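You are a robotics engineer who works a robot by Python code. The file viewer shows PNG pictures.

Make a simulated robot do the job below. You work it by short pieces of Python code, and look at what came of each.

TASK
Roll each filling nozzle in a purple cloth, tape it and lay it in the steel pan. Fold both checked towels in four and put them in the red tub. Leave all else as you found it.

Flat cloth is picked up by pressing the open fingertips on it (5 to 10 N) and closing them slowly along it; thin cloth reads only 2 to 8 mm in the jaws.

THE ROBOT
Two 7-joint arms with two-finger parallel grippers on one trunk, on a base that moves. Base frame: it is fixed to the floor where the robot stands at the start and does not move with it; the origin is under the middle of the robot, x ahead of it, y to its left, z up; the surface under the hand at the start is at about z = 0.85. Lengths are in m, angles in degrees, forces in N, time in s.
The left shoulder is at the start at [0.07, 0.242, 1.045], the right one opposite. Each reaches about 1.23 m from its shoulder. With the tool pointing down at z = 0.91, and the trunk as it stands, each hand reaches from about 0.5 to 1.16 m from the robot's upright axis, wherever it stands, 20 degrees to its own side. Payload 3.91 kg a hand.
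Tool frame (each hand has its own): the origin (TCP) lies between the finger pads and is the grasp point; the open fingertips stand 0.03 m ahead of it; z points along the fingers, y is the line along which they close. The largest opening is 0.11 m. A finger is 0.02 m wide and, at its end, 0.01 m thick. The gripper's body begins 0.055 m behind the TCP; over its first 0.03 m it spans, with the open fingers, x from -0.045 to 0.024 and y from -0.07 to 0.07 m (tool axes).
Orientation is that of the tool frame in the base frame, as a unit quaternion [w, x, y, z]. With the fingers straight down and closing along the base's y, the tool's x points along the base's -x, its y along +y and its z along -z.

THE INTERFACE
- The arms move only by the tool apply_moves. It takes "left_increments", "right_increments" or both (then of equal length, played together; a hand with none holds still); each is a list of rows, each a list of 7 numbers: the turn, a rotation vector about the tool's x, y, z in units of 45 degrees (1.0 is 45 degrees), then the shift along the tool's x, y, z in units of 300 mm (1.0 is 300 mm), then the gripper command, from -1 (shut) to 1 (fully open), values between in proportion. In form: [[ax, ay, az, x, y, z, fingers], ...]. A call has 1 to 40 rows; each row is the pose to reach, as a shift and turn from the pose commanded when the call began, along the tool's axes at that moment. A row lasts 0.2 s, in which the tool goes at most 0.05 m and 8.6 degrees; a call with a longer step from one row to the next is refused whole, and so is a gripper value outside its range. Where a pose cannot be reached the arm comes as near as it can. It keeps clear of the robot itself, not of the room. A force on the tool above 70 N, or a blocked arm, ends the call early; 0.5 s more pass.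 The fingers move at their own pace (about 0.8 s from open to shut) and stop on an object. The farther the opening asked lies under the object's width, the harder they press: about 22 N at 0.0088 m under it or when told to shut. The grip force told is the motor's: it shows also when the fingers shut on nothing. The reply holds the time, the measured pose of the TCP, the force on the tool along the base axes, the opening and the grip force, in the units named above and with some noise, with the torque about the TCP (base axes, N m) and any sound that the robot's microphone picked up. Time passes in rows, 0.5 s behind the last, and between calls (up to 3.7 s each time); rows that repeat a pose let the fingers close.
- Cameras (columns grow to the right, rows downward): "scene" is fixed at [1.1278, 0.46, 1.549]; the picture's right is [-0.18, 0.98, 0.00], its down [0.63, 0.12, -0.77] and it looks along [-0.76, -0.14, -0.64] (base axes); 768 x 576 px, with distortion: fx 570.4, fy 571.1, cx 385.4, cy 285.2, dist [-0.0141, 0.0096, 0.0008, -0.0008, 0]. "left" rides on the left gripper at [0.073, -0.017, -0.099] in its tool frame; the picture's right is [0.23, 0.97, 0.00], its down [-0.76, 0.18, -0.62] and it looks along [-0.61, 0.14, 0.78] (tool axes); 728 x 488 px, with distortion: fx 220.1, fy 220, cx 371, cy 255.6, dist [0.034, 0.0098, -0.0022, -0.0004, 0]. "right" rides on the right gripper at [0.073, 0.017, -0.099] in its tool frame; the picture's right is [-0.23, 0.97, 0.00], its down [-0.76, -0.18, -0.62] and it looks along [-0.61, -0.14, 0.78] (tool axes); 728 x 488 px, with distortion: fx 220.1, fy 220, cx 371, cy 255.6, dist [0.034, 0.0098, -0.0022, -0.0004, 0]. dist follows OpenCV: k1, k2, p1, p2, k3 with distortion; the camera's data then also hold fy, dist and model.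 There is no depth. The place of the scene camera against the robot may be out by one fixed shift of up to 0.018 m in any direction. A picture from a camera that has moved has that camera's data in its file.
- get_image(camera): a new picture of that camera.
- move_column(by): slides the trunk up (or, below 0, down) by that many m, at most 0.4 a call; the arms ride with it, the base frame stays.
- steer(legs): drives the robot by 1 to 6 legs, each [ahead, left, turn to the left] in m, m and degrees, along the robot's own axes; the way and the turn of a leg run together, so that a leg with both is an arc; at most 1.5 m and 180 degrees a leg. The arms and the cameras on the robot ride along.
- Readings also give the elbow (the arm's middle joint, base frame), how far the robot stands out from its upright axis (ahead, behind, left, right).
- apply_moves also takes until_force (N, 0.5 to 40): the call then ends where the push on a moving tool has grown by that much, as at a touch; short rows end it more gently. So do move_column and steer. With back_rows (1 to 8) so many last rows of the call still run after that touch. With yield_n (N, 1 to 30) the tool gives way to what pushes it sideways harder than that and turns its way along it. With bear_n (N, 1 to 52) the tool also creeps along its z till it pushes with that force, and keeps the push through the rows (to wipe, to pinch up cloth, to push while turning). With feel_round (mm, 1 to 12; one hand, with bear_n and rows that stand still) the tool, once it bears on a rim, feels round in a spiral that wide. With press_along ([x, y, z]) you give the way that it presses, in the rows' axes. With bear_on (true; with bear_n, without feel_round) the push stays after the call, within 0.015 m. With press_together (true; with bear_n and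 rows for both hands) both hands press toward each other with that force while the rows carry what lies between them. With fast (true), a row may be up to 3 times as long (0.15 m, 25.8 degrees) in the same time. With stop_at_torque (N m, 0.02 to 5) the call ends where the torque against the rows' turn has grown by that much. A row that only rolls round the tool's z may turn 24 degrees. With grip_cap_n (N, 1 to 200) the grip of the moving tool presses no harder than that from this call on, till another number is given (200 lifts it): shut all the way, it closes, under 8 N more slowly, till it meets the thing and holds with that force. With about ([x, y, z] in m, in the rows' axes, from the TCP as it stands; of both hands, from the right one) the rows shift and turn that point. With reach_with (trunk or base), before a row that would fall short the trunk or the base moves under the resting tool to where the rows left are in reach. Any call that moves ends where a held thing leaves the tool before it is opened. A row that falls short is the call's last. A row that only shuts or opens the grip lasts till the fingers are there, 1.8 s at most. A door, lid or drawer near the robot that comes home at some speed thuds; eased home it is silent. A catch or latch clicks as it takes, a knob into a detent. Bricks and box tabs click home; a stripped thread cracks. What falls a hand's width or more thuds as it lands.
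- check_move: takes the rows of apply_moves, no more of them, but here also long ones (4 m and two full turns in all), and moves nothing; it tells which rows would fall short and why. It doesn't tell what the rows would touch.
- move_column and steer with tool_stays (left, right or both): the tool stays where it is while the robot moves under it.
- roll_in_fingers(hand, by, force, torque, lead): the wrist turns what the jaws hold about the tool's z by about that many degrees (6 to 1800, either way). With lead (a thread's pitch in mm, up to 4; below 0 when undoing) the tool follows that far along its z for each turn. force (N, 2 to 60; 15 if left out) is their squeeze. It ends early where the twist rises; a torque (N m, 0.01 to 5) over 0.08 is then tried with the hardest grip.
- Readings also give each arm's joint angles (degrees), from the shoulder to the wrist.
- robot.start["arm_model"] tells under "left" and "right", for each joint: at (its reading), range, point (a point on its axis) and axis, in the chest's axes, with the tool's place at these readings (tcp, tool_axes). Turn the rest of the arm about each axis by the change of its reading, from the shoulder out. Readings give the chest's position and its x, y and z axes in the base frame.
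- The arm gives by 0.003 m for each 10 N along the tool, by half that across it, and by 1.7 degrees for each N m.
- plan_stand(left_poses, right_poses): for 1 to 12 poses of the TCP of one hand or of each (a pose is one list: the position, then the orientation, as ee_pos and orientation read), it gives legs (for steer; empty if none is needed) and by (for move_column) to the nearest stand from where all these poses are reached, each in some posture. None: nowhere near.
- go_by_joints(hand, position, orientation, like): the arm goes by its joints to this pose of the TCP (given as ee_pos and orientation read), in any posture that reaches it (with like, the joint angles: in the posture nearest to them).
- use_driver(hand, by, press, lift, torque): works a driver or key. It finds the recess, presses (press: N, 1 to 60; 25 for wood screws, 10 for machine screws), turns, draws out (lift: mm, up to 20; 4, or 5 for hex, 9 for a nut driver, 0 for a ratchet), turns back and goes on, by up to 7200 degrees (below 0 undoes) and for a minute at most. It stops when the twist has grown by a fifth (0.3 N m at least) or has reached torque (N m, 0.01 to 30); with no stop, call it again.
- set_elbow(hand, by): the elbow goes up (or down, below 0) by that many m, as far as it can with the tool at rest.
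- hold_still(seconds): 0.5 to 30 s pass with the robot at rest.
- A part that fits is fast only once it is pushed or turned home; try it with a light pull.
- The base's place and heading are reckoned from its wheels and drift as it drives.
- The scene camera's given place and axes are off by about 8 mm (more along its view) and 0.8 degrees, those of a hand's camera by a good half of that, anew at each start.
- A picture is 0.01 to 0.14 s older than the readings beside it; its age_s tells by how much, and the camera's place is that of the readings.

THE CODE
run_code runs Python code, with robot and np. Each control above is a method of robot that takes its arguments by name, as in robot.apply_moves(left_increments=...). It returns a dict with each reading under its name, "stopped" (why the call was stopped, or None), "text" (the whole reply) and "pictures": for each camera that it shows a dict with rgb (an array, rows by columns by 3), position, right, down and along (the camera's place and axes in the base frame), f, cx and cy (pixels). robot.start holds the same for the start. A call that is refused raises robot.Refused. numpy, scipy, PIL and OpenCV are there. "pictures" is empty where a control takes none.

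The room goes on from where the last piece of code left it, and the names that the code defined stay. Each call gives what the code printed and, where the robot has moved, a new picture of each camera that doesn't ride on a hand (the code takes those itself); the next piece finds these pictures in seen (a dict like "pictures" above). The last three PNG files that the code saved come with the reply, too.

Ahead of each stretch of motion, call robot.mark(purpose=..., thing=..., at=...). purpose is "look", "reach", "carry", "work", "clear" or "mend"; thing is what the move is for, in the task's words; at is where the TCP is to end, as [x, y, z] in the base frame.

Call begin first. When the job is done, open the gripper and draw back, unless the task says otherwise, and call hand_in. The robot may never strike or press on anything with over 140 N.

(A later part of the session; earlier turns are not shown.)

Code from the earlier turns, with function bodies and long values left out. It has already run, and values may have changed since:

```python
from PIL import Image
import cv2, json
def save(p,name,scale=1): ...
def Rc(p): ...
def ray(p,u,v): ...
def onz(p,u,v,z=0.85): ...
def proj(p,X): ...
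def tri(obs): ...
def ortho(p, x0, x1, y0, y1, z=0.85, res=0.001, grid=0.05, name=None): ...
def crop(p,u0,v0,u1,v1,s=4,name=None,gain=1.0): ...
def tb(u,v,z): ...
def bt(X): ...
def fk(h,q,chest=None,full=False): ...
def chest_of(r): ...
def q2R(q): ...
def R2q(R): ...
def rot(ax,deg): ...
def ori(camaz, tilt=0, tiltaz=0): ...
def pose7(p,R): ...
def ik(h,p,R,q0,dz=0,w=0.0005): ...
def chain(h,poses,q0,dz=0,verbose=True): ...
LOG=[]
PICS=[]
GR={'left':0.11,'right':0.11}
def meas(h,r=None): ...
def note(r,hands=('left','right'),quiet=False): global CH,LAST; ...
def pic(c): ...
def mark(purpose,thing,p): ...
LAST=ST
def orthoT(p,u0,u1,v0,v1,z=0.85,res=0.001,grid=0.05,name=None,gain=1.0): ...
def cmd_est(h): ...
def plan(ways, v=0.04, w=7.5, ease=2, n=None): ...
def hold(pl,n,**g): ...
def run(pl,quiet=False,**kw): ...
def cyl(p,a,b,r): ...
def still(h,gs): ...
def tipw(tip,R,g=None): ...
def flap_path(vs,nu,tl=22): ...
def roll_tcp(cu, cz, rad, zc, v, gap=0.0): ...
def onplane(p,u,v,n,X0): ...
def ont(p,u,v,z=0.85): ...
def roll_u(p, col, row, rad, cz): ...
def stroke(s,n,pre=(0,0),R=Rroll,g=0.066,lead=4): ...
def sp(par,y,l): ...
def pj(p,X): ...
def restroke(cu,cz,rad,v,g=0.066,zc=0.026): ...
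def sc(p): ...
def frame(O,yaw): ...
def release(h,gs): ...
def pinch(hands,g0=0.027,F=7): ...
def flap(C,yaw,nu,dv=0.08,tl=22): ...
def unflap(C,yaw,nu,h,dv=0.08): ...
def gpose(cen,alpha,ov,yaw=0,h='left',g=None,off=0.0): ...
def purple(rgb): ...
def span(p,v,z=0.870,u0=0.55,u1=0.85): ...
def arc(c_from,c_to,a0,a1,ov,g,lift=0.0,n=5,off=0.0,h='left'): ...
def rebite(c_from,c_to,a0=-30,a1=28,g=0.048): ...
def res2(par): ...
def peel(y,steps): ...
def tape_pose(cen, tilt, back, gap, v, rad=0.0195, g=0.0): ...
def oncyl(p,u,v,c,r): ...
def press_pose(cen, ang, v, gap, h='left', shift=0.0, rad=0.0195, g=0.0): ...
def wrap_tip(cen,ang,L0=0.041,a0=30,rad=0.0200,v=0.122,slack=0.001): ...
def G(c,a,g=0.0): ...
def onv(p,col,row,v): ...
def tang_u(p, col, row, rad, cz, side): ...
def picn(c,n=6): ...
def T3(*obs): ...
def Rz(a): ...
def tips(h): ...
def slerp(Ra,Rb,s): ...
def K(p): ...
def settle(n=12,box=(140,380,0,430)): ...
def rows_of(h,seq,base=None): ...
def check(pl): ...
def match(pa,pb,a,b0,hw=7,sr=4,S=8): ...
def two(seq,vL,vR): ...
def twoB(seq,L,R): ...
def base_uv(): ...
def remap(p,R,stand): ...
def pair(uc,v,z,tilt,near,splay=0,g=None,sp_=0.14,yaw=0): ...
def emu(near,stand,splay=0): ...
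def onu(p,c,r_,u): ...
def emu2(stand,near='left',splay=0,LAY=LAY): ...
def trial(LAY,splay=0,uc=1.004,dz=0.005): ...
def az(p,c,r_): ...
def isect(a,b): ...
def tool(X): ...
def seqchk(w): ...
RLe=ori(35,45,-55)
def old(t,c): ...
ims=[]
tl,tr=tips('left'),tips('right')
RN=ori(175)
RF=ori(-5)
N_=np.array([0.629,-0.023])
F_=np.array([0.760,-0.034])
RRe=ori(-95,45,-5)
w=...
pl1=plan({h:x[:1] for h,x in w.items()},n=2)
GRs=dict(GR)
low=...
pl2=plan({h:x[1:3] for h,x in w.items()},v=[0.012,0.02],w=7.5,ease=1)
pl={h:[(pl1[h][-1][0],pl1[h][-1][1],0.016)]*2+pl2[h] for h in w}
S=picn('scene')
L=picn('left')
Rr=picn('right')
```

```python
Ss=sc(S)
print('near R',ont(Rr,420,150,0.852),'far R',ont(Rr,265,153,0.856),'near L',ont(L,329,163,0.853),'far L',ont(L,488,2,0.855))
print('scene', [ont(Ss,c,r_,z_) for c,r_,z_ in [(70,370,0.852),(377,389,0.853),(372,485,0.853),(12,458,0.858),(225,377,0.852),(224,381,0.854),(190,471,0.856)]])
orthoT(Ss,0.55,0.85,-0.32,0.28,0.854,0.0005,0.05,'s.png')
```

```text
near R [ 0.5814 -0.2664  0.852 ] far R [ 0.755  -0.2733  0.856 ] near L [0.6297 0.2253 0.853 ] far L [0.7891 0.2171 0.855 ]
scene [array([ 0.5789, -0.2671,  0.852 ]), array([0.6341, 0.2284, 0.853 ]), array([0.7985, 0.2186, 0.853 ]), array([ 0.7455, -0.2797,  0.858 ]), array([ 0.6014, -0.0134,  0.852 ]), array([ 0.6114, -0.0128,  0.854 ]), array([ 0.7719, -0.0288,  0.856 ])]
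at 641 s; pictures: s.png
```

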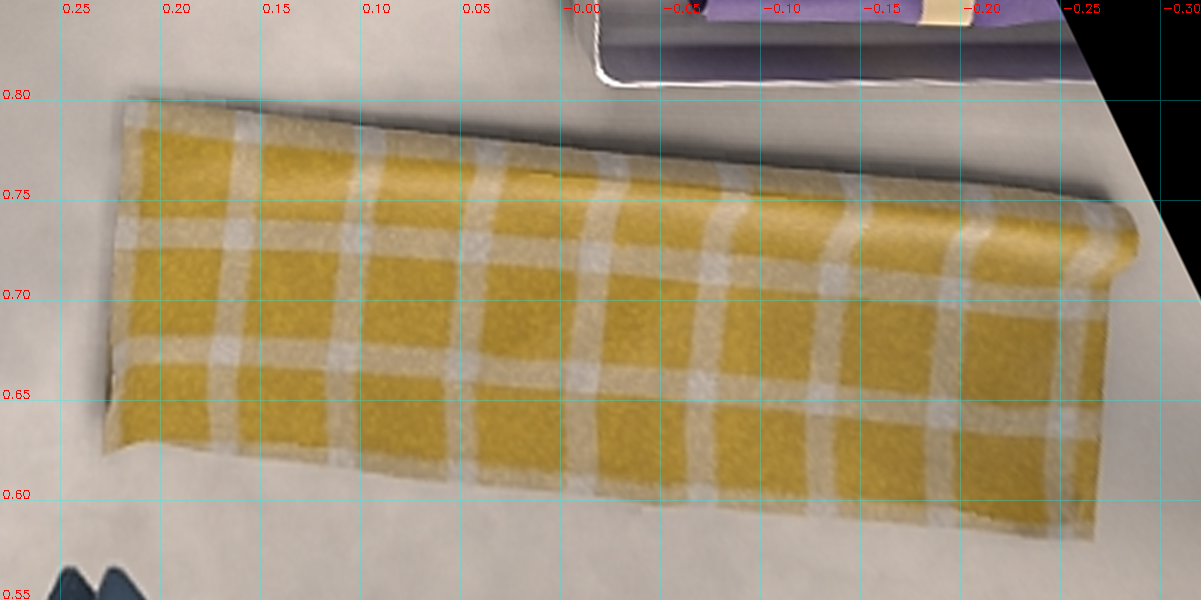

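```python
RN=ori(176); RF=ori(-4)
N_=np.array([0.630,-0.021]); F_=np.array([0.759,-0.030])
w={'left':[tipw((0.622,0.135,0.95),ori(105,15,-55),0.05),
           tipw((N_[0],N_[1]+0.012,0.915),ori(168),0.074),
           tipw((N_[0],N_[1],0.878),RN,0.074),
           tipw((N_[0],N_[1],0.857),RN,0.074)],
   'right':[tipw((0.695,-0.17,0.95),ori(-50,10,-5),0.05),
           tipw((F_[0]+0.002,F_[1]-0.012,0.915),ori(-9),0.074),
           tipw((F_[0],F_[1],0.878),RF,0.074),
           tipw((F_[0],F_[1],0.857),RF,0.074)]}
pl=plan(w,v=[0.04,0.04,0.022,0.012],w=7.5)
if check(pl):
    mark('reach','yellow checked towel: its mid-line, for the second fold',tb(*pl['right'][-1][0]))
    r=run(pl)
    S=picn('scene'); L=picn('left'); save(L,'l.png',1.5)
    Rr=picn('right'); save(Rr,'r.png',1.5)
    print(tips('left'),tips('right'))
```

```text
23 rows; every row is in reach
t 646.9 stopped: None
  left uvz [ 0.6298 -0.0217  0.8878] F(uvz) [-0.5 -0.1 -0.3] w 0.0728 gf 0.0 q [ 111.   21. -110.  112.  104.  -72.   81.]
  right uvz [ 0.7602 -0.0302  0.8858] F(uvz) [-0.1  0.   0.5] w 0.0728 gf 0.0 q [ 90.  35. -87. 102. -89.  93.  72.]
   ["left joints allow a turn about the tool's z of: [250.0, -120.0]", "right joints allow a turn about the tool's z of: [100.0, -240.0]"]
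[ 0.6296 -0.0216  0.8578] [ 0.76   -0.0302  0.8558]
at 647 s; pictures: scene, l.png, r.png
```

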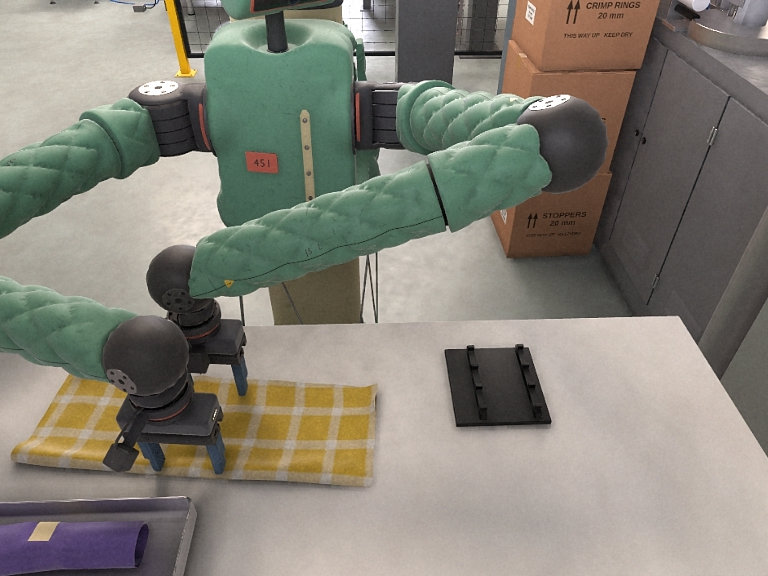

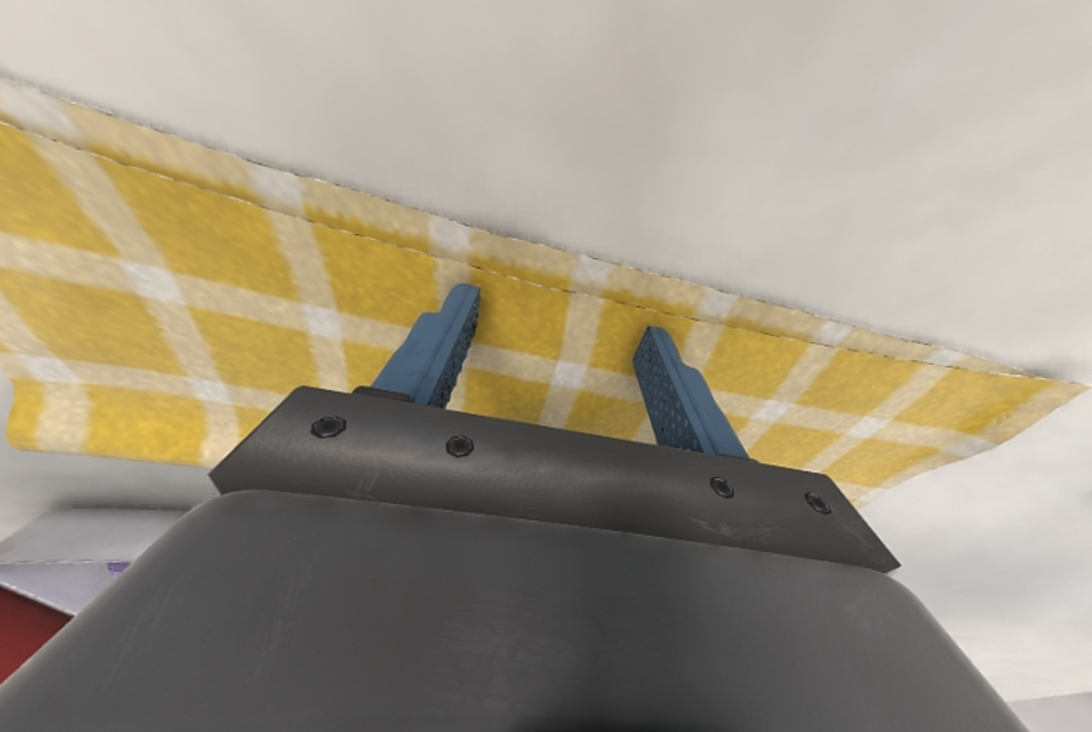

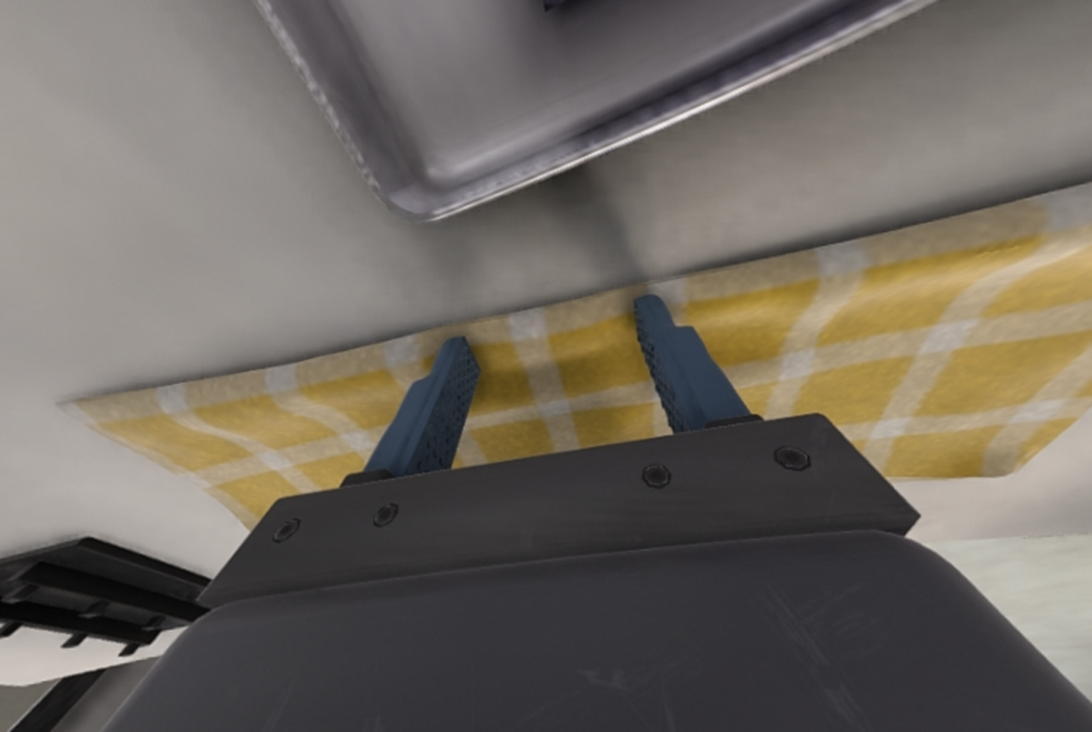

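```python
mark('work','yellow checked towel: pinch up both layers along the mid-line',meas('right')[0])
gs=[0.074]*3+list(np.round(np.arange(0.068,0.0135,-0.006),4))
print(gs)
r=run({h:still(h,gs) for h in ('left','right')},bear_n=7)
S=picn('scene',3); L=picn('left',3); Rr=picn('right',3)
crop(L,260,120,500,290,5,'l.png'); crop(Rr,250,130,490,300,5,'r.png',gain=1.3)
print(tips('left'),tips('right'))
```

```text
[0.074, 0.074, 0.074, np.float64(0.068), np.float64(0.062), np.float64(0.056), np.float64(0.05), np.float64(0.044), np.float64(0.038), np.float64(0.032), np.float64(0.026), np.float64(0.02), np.float64(0.014)]
t 651.8 stopped: None
  left uvz [ 0.6303 -0.0215  0.8825] F(uvz) [-0.6  0.1  6.6] w 0.0148 gf 3.5 q [ 111.   21. -110.  112.  104.  -72.   81.]
  right uvz [ 0.7602 -0.03    0.8818] F(uvz) [-0.7 -0.5  6. ] w 0.0146 gf 2.0 q [ 90.  35. -87. 102. -90.  93.  72.]
   ["left joints allow a turn about the tool's z of: [250.0, -120.0]", "right joints allow a turn about the tool's z of: [100.0, -240.0]"]
[ 0.6301 -0.0215  0.8525] [ 0.7601 -0.03    0.8518]
at 652 s; pictures: scene, l.png, r.png
```

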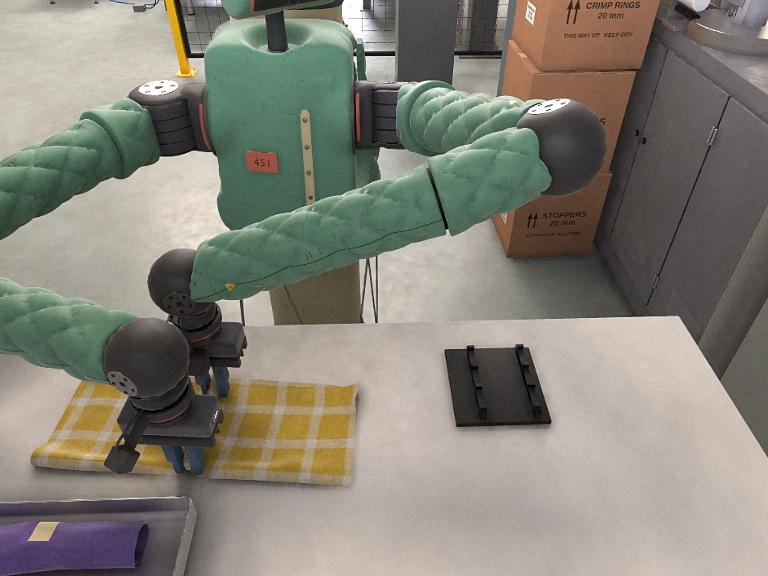

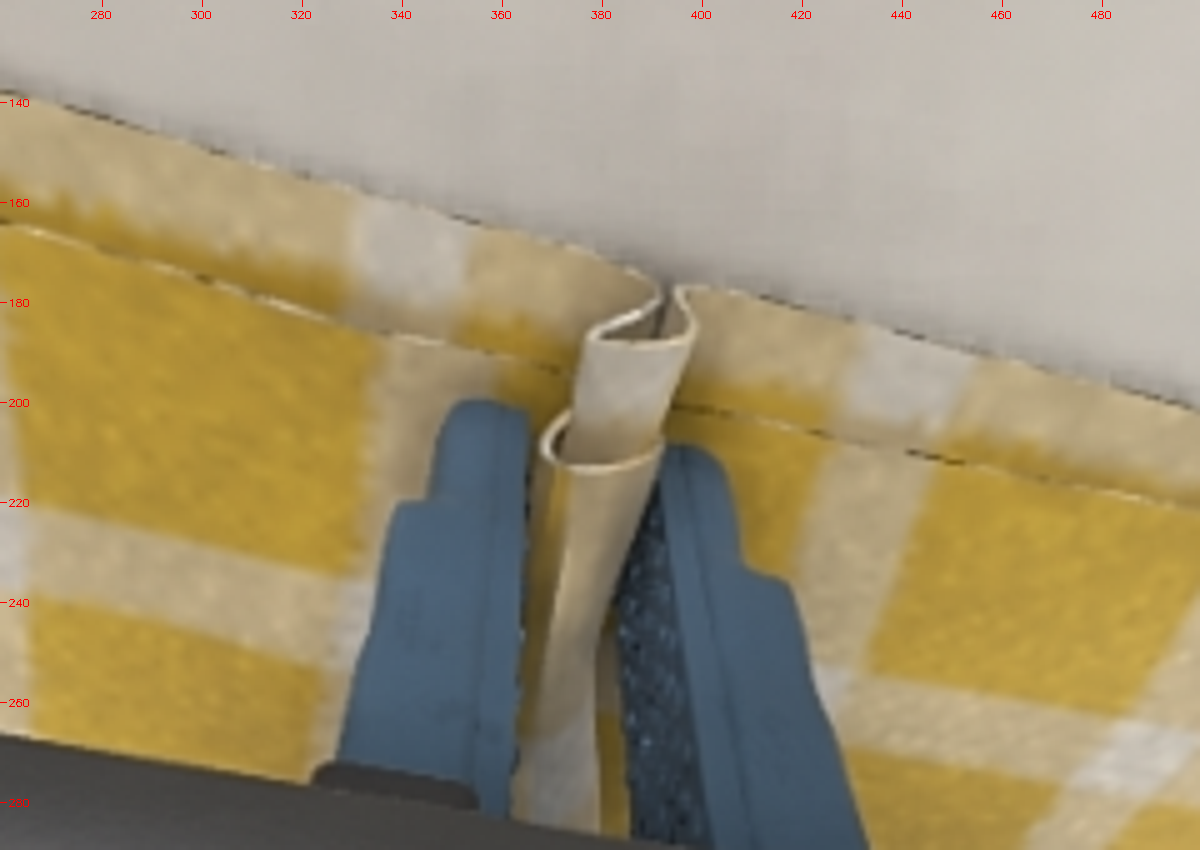

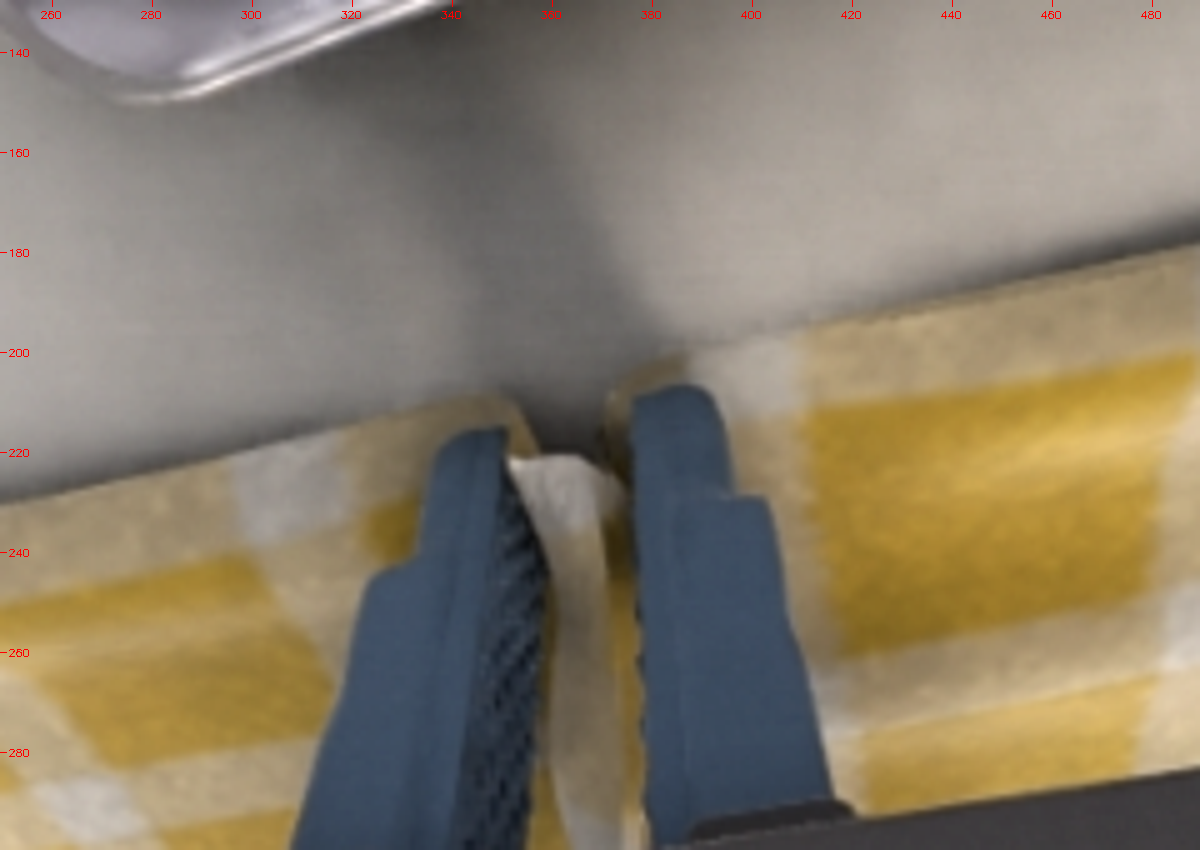

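```python
pl={}
for h in ('left','right'):
    p,R=meas(h); q=bt(p)+[0,0,0.0009]
    pl[h]=[(q,R,0.014),(q,R,0.0),(q,R,0.0)]
r=run(pl)
L=picn('left',3); Rr=picn('right',3)
crop(L,260,120,500,290,5,'l.png'); crop(Rr,250,130,490,300,5,'r.png',gain=1.3)
print(tips('left'),tips('right'))
```

```text
t 657.3 stopped: None
  left uvz [ 0.63   -0.0219  0.883 ] F(uvz) [0.3 0.3 1.6] w 0.0062 gf 2.0 q [ 111.   21. -110.  112.  104.  -72.   81.]
  right uvz [ 0.7604 -0.0304  0.8821] F(uvz) [-0.3  0.2  2.4] w 0.007 gf 4.5 q [ 90.  35. -87. 102. -90.  93.  72.]
   ["left joints allow a turn about the tool's z of: [250.0, -120.0]", "right joints allow a turn about the tool's z of: [100.0, -240.0]"]
[ 0.63   -0.0219  0.853 ] [ 0.7601 -0.0302  0.8521]
at 657 s; pictures: scene, l.png, r.png
```

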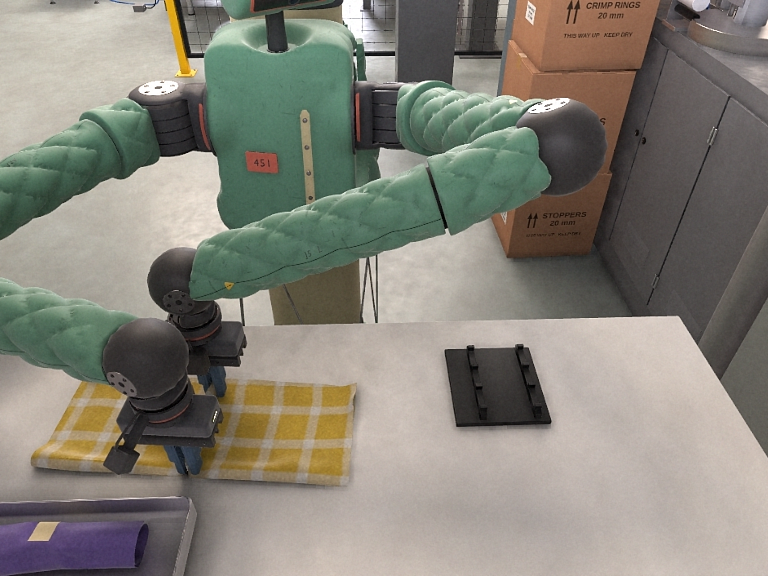

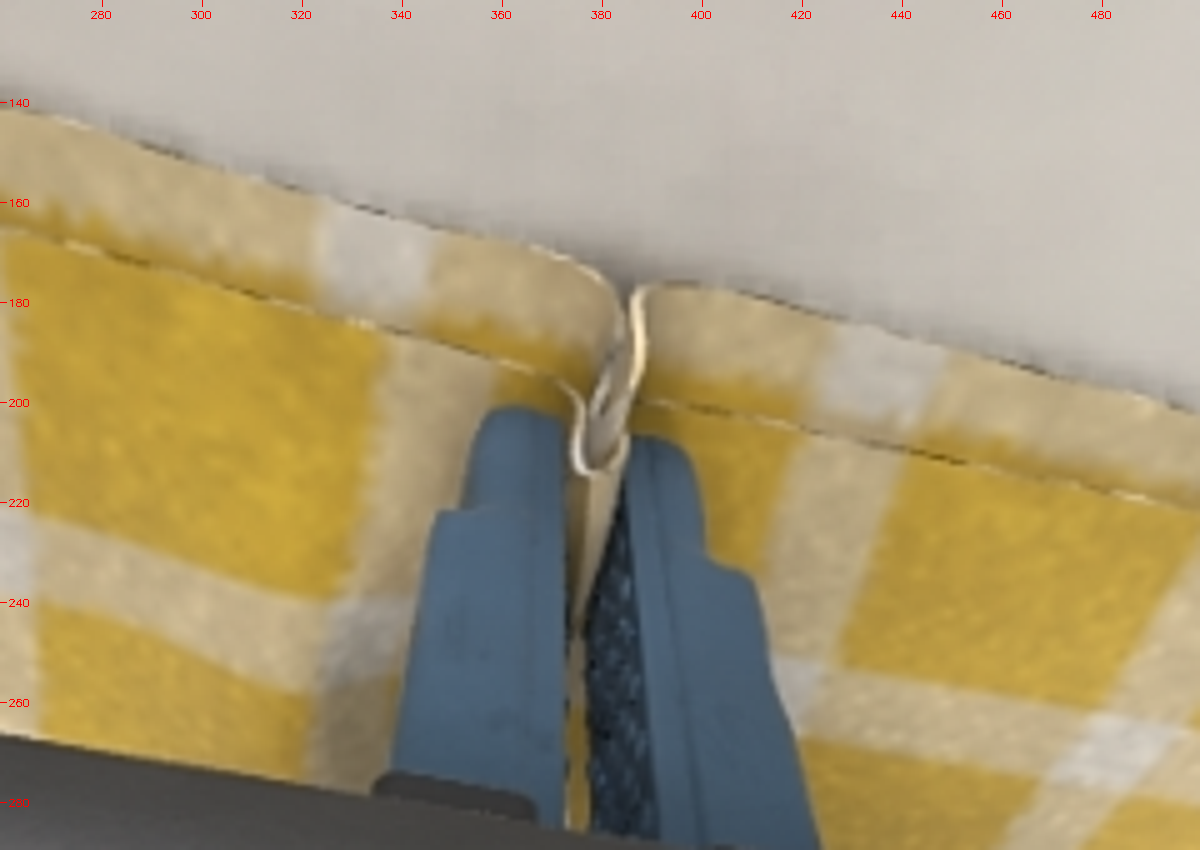

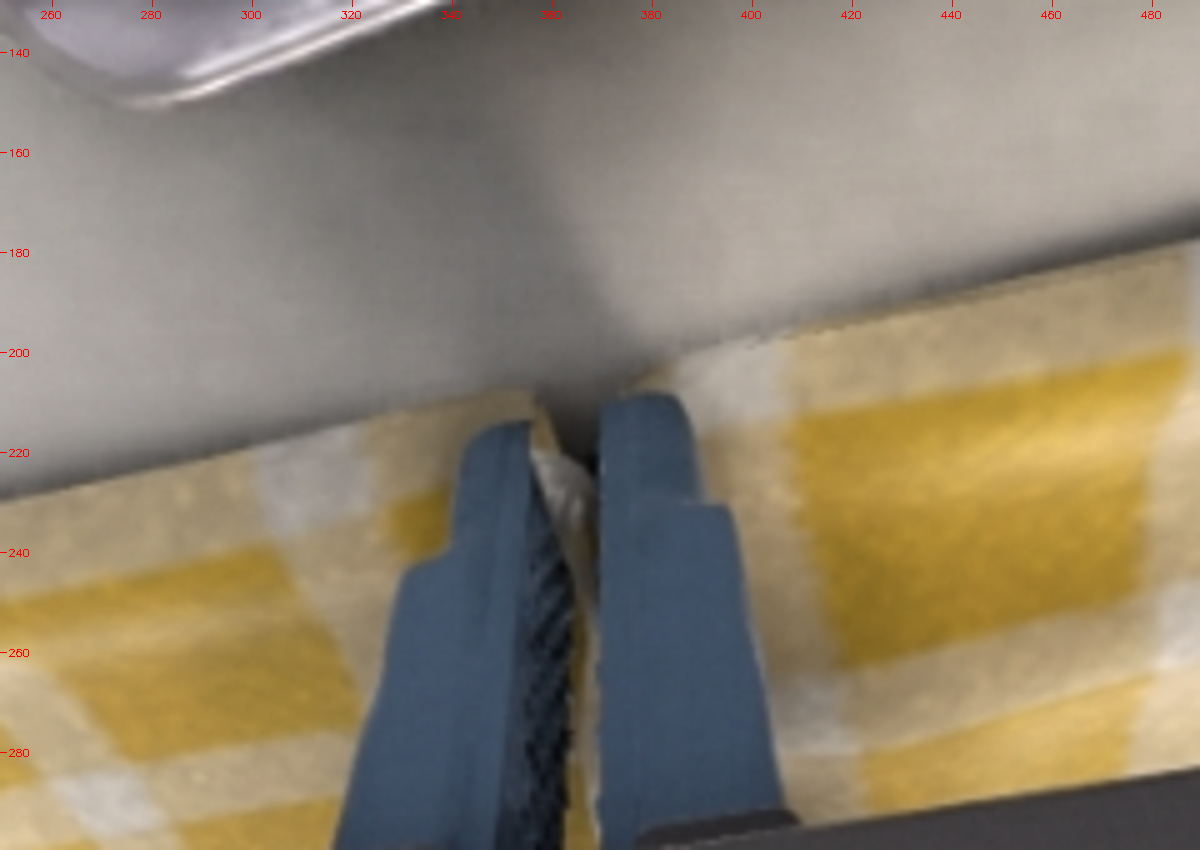

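```python
pl={}
for h in ('left','right'):
    p,R=meas(h); q=bt(p)+[0,0,0.0012]
    pl[h]=[(q,R,0.0)]*4
r=run(pl)
L=picn('left',3); Rr=picn('right',3)
crop(L,260,120,500,290,5,'l.png'); crop(Rr,250,130,490,300,5,'r.png',gain=1.3)
print(tips('left'),tips('right'))
```

```text
t 658.4 stopped: None
  left uvz [ 0.6298 -0.0212  0.8834] F(uvz) [0.1 0.1 0.6] w 0.0042 gf 21.8 q [ 111.   22. -110.  113.  103.  -72.   81.]
  right uvz [ 0.7602 -0.0302  0.8827] F(uvz) [-0.8 -0.   0.6] w 0.0067 gf 4.3 q [ 90.  35. -87. 102. -89.  93.  72.]
   ["left joints allow a turn about the tool's z of: [250.0, -120.0]", "right joints allow a turn about the tool's z of: [100.0, -240.0]"]
[ 0.6297 -0.0213  0.8534] [ 0.76   -0.0301  0.8527]
at 658 s; pictures: scene, l.png, r.png
```

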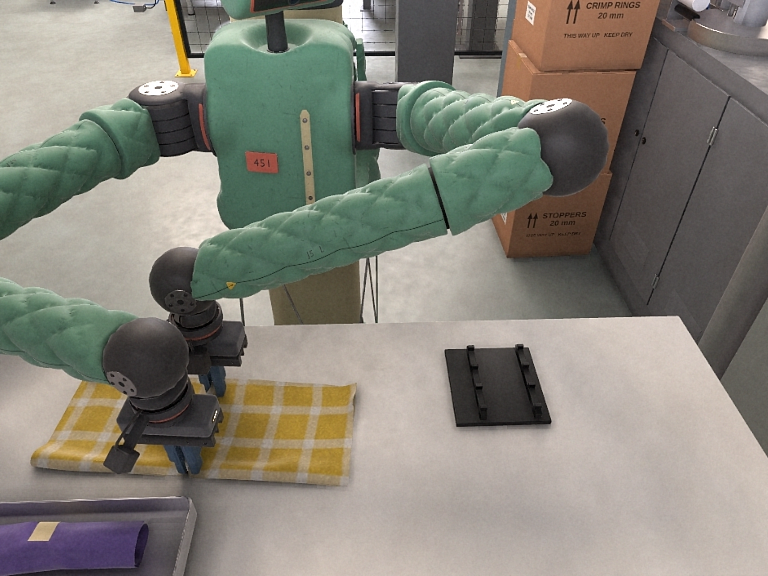

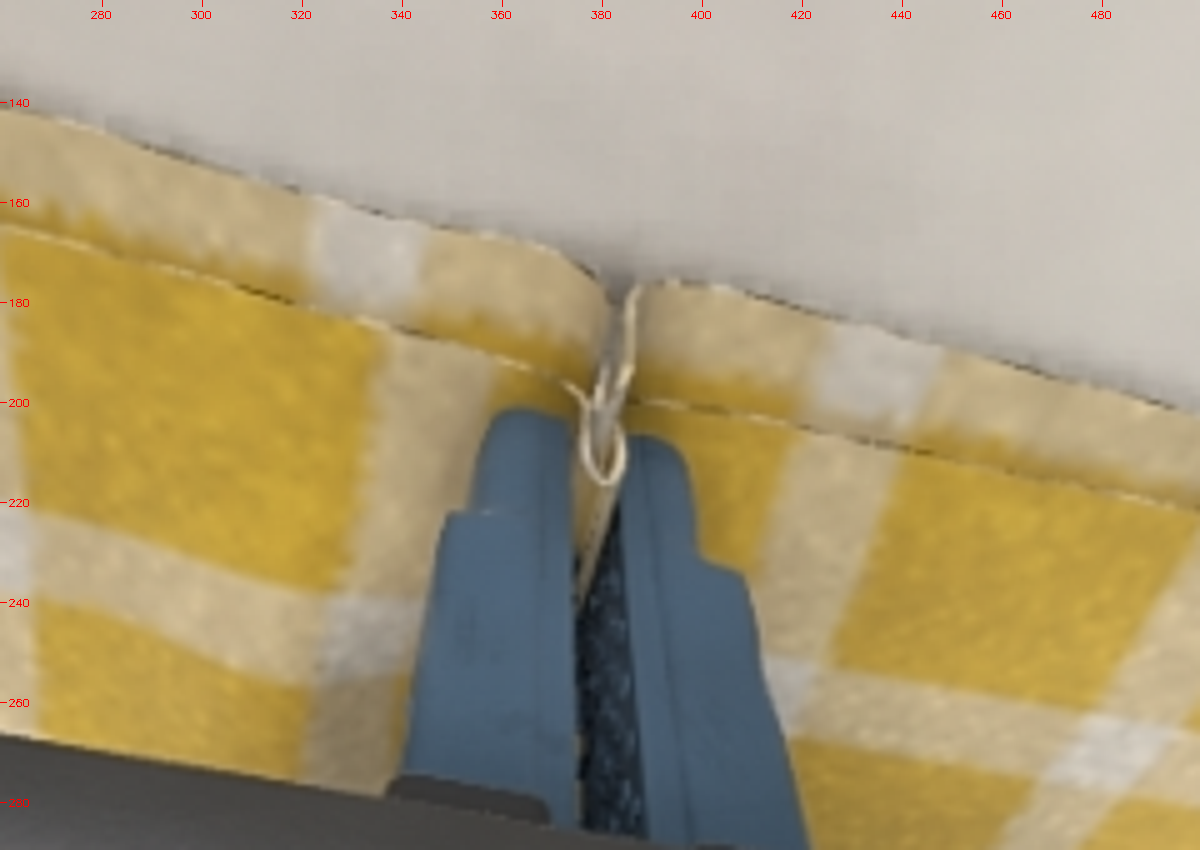

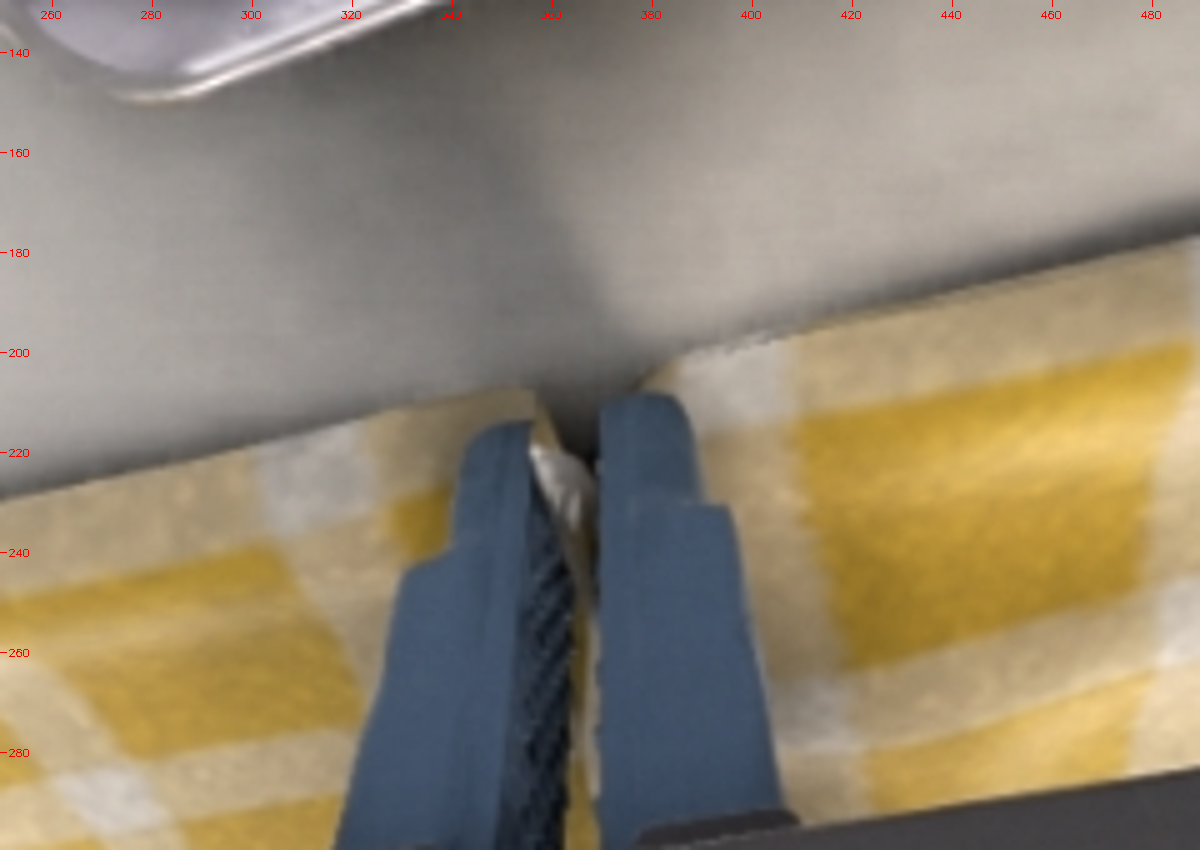

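```python
r=run({'right':still('right',[0.0107,0.0,0.0])})
Rr=picn('right',3); crop(Rr,250,130,490,300,5,'r.png',gain=1.3)
print(LAST['left_grip_width'],LAST['left_grasp_force'])
```

```text
t 660.0 stopped: None
  right uvz [ 0.7602 -0.0303  0.8827] F(uvz) [-0.7 -0.   0.9] w 0.0042 gf 21.7 q [ 90.  35. -87. 102. -90.  93.  72.]
   ["right joints allow a turn about the tool's z of: [100.0, -240.0]"]
0.0042 22.1
at 660 s; pictures: scene, r.png
```

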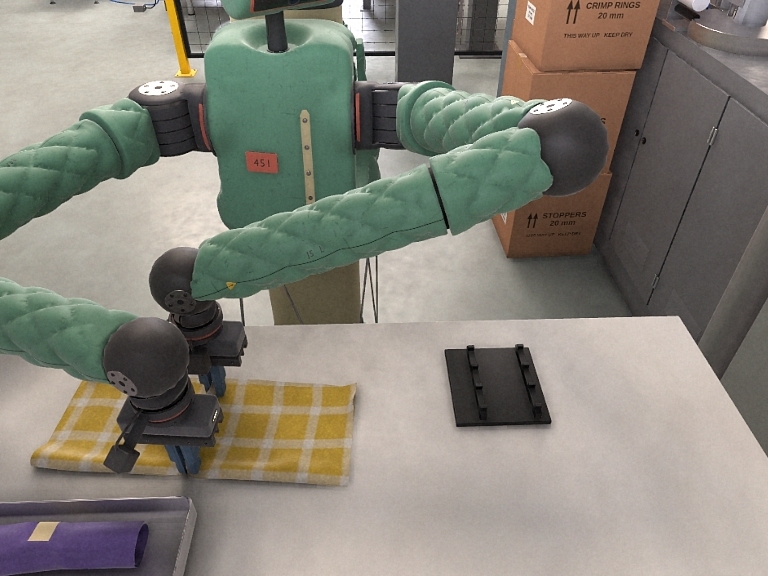

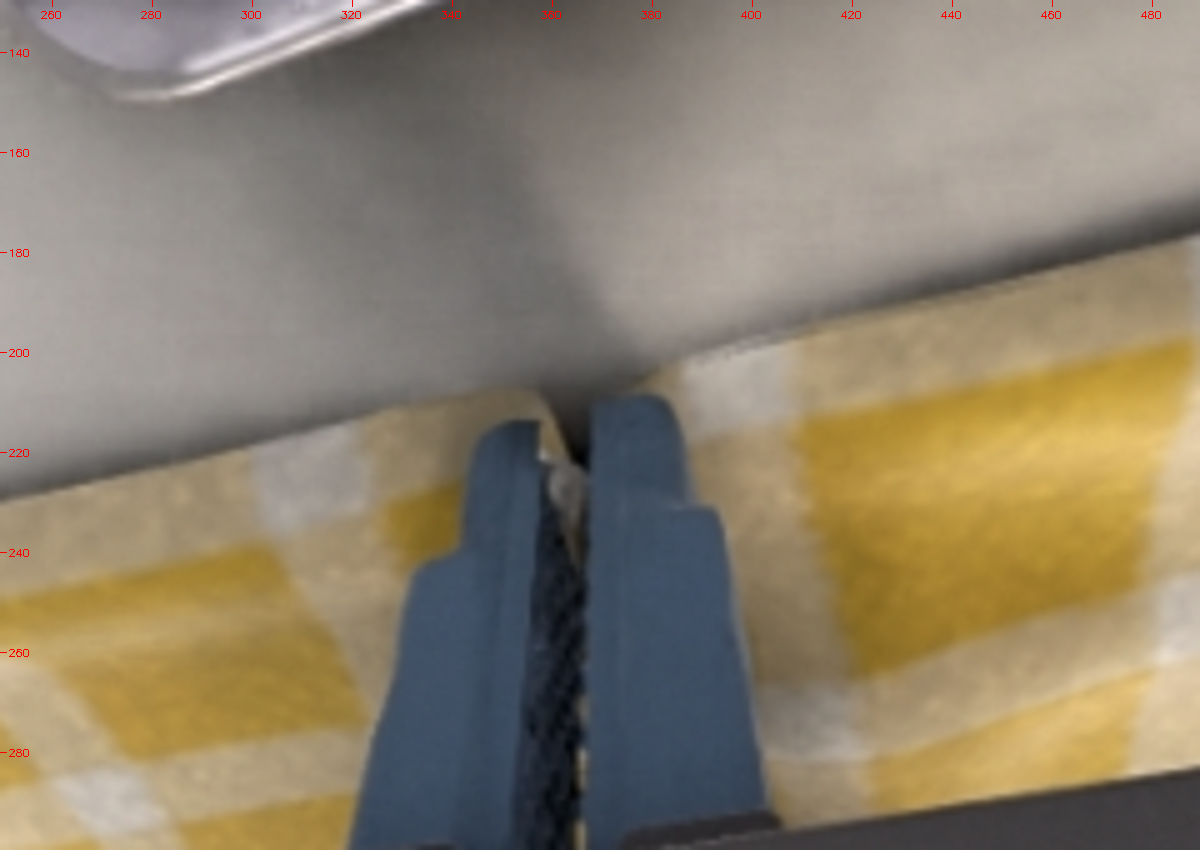

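```python
for i,x in enumerate(LOG):
    if 't' in x and x['t'] and 529<x['t']<590 and 'left_ee_pos' in x and 'right_ee_pos' in x:
        print(i,x['t'],bt(x['left_ee_pos']),x['left_grip_width'],x['left_grasp_force'],'|',bt(x['right_ee_pos']),x['right_grip_width'],x['right_grasp_force'],[k for k in x if 'robot' in k and print(x[k],end=' ')])
ts=sorted({p['t'] for p in PICS if p.get('t') and 529<p['t']<590 and p['cam']=='left'}); print(ts)
for cam,nm in (('left','l.png'),('right','r.png')):
    ims=[]
    for t in ts[:12]:
        q=old(t,cam)
        if q is None: continue
        a=np.ascontiguousarray(q['rgb'][0:330,120:640]); cv2.putText(a,str(t),(10,320),0,0.8,(255,255,0),2); ims.append(a)
    while len(ims)%3: ims.append(ims[-1]*0)
    Image.fromarray(np.vstack([np.hstack(ims[i:i+3]) for i in range(0,len(ims),3)])).save(nm)
```

```text
[-0.0293, 0.0067, 12.2] 173 529.4 [ 0.7286 -0.0596  1.2462] 0.0039 22.0 | [ 0.8674 -0.0613  1.2501] 0.0039 22.6 []
[0.272, -0.5198, 12.5] 174 534.5 [ 0.9139 -0.6303  1.2451] 0.0039 22.1 | [ 1.0525 -0.6311  1.2498] 0.0039 21.9 []
[0.2719, -0.5196, 12.6] 175 542.9 [ 0.9374 -0.585   1.0489] 0.0039 22.5 | [ 1.0777 -0.5857  1.0588] 0.0039 22.1 []
[0.2719, -0.5196, 12.6] 176 547.1 [ 0.9358 -0.7892  1.1909] 0.0039 22.3 | [ 1.0783 -0.7898  1.2   ] 0.0039 22.1 []
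[0.2719, -0.5196, 12.6] 177 555.7 [ 0.9401 -0.5004  0.9158] 0.0039 22.0 | [ 1.0805 -0.5012  0.9211] 0.0039 22.0 []
[0.2719, -0.5196, 12.6] 178 560.3 [ 0.9398 -0.4903  1.0748] 0.044 0.0 | [ 1.0814 -0.4888  1.0813] 0.0437 0.2 []
[0.2719, -0.5196, 12.6] 179 563.9 [ 0.8944 -0.3001  1.1111] 0.044 0.1 | [ 0.9708 -0.721   0.9139] 0.0 17.1 []
[0.2719, -0.5196, 12.6] 180 566.1 [ 0.8946 -0.3002  1.1108] 0.044 0.1 | [ 0.9754 -0.725   0.8866] 0.0 17.5 []
[0.2719, -0.5196, 12.6] 181 567.9 [ 0.8945 -0.3002  1.1109] 0.044 0.1 | [ 0.9452 -0.7241  0.8868] 0.0 17.2 []
[0.2719, -0.5196, 12.6] 182 569.4 [ 0.8948 -0.3003  1.1108] 0.044 0.1 | [ 0.9653 -0.7239  0.8866] 0.0 17.3 []
[0.2719, -0.5196, 12.6] 183 573.2 [ 1.0743 -0.0081  1.0979] 0.07 0.2 | [ 0.8004 -0.8383  1.103 ] 0.0423 0.1 []
[-0.0107, 0.0467, 13.5] 184 577.3 [0.9065 0.6132 1.0984] 0.07 0.0 | [ 0.6419 -0.2197  1.1033] 0.0423 0.1 []
[0.1187, 0.0784, 12.4] 185 579.6 [1.0517 0.6023 1.0974] 0.07 0.1 | [ 0.7758 -0.2268  1.1023] 0.0423 0.0 []
[0.1184, 0.0783, 12.4] 186 583.1 [1.0295 0.7043 0.9136] 0.0291 0.0 | [ 0.7749 -0.2265  1.1025] 0.0423 0.1 []
[0.1184, 0.0783, 12.4] 187 584.7 [1.0145 0.6535 0.9103] 0.0291 0.0 | [ 0.7749 -0.2264  1.1026] 0.0423 0.1 []
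[0.1184, 0.0783, 12.4] 188 585.8 [1.0119 0.6405 0.9061] 0.0431 0.0 | [ 0.7747 -0.2263  1.1028] 0.0423 0.0 []
[0.1184, 0.0783, 12.4] 189 588.1 [1.0122 0.6378 0.9503] 0.037 0.1 | [ 0.7749 -0.2264  1.1026] 0.0423 0.0 []
[529.4, 534.5, 542.9, 547.1, 555.7, 560.3, 563.9, 567.9, 569.4, 577.3, 579.6, 583.1, 584.7, 585.8, 588.1]
at 660 s; pictures: l.png, r.png
```

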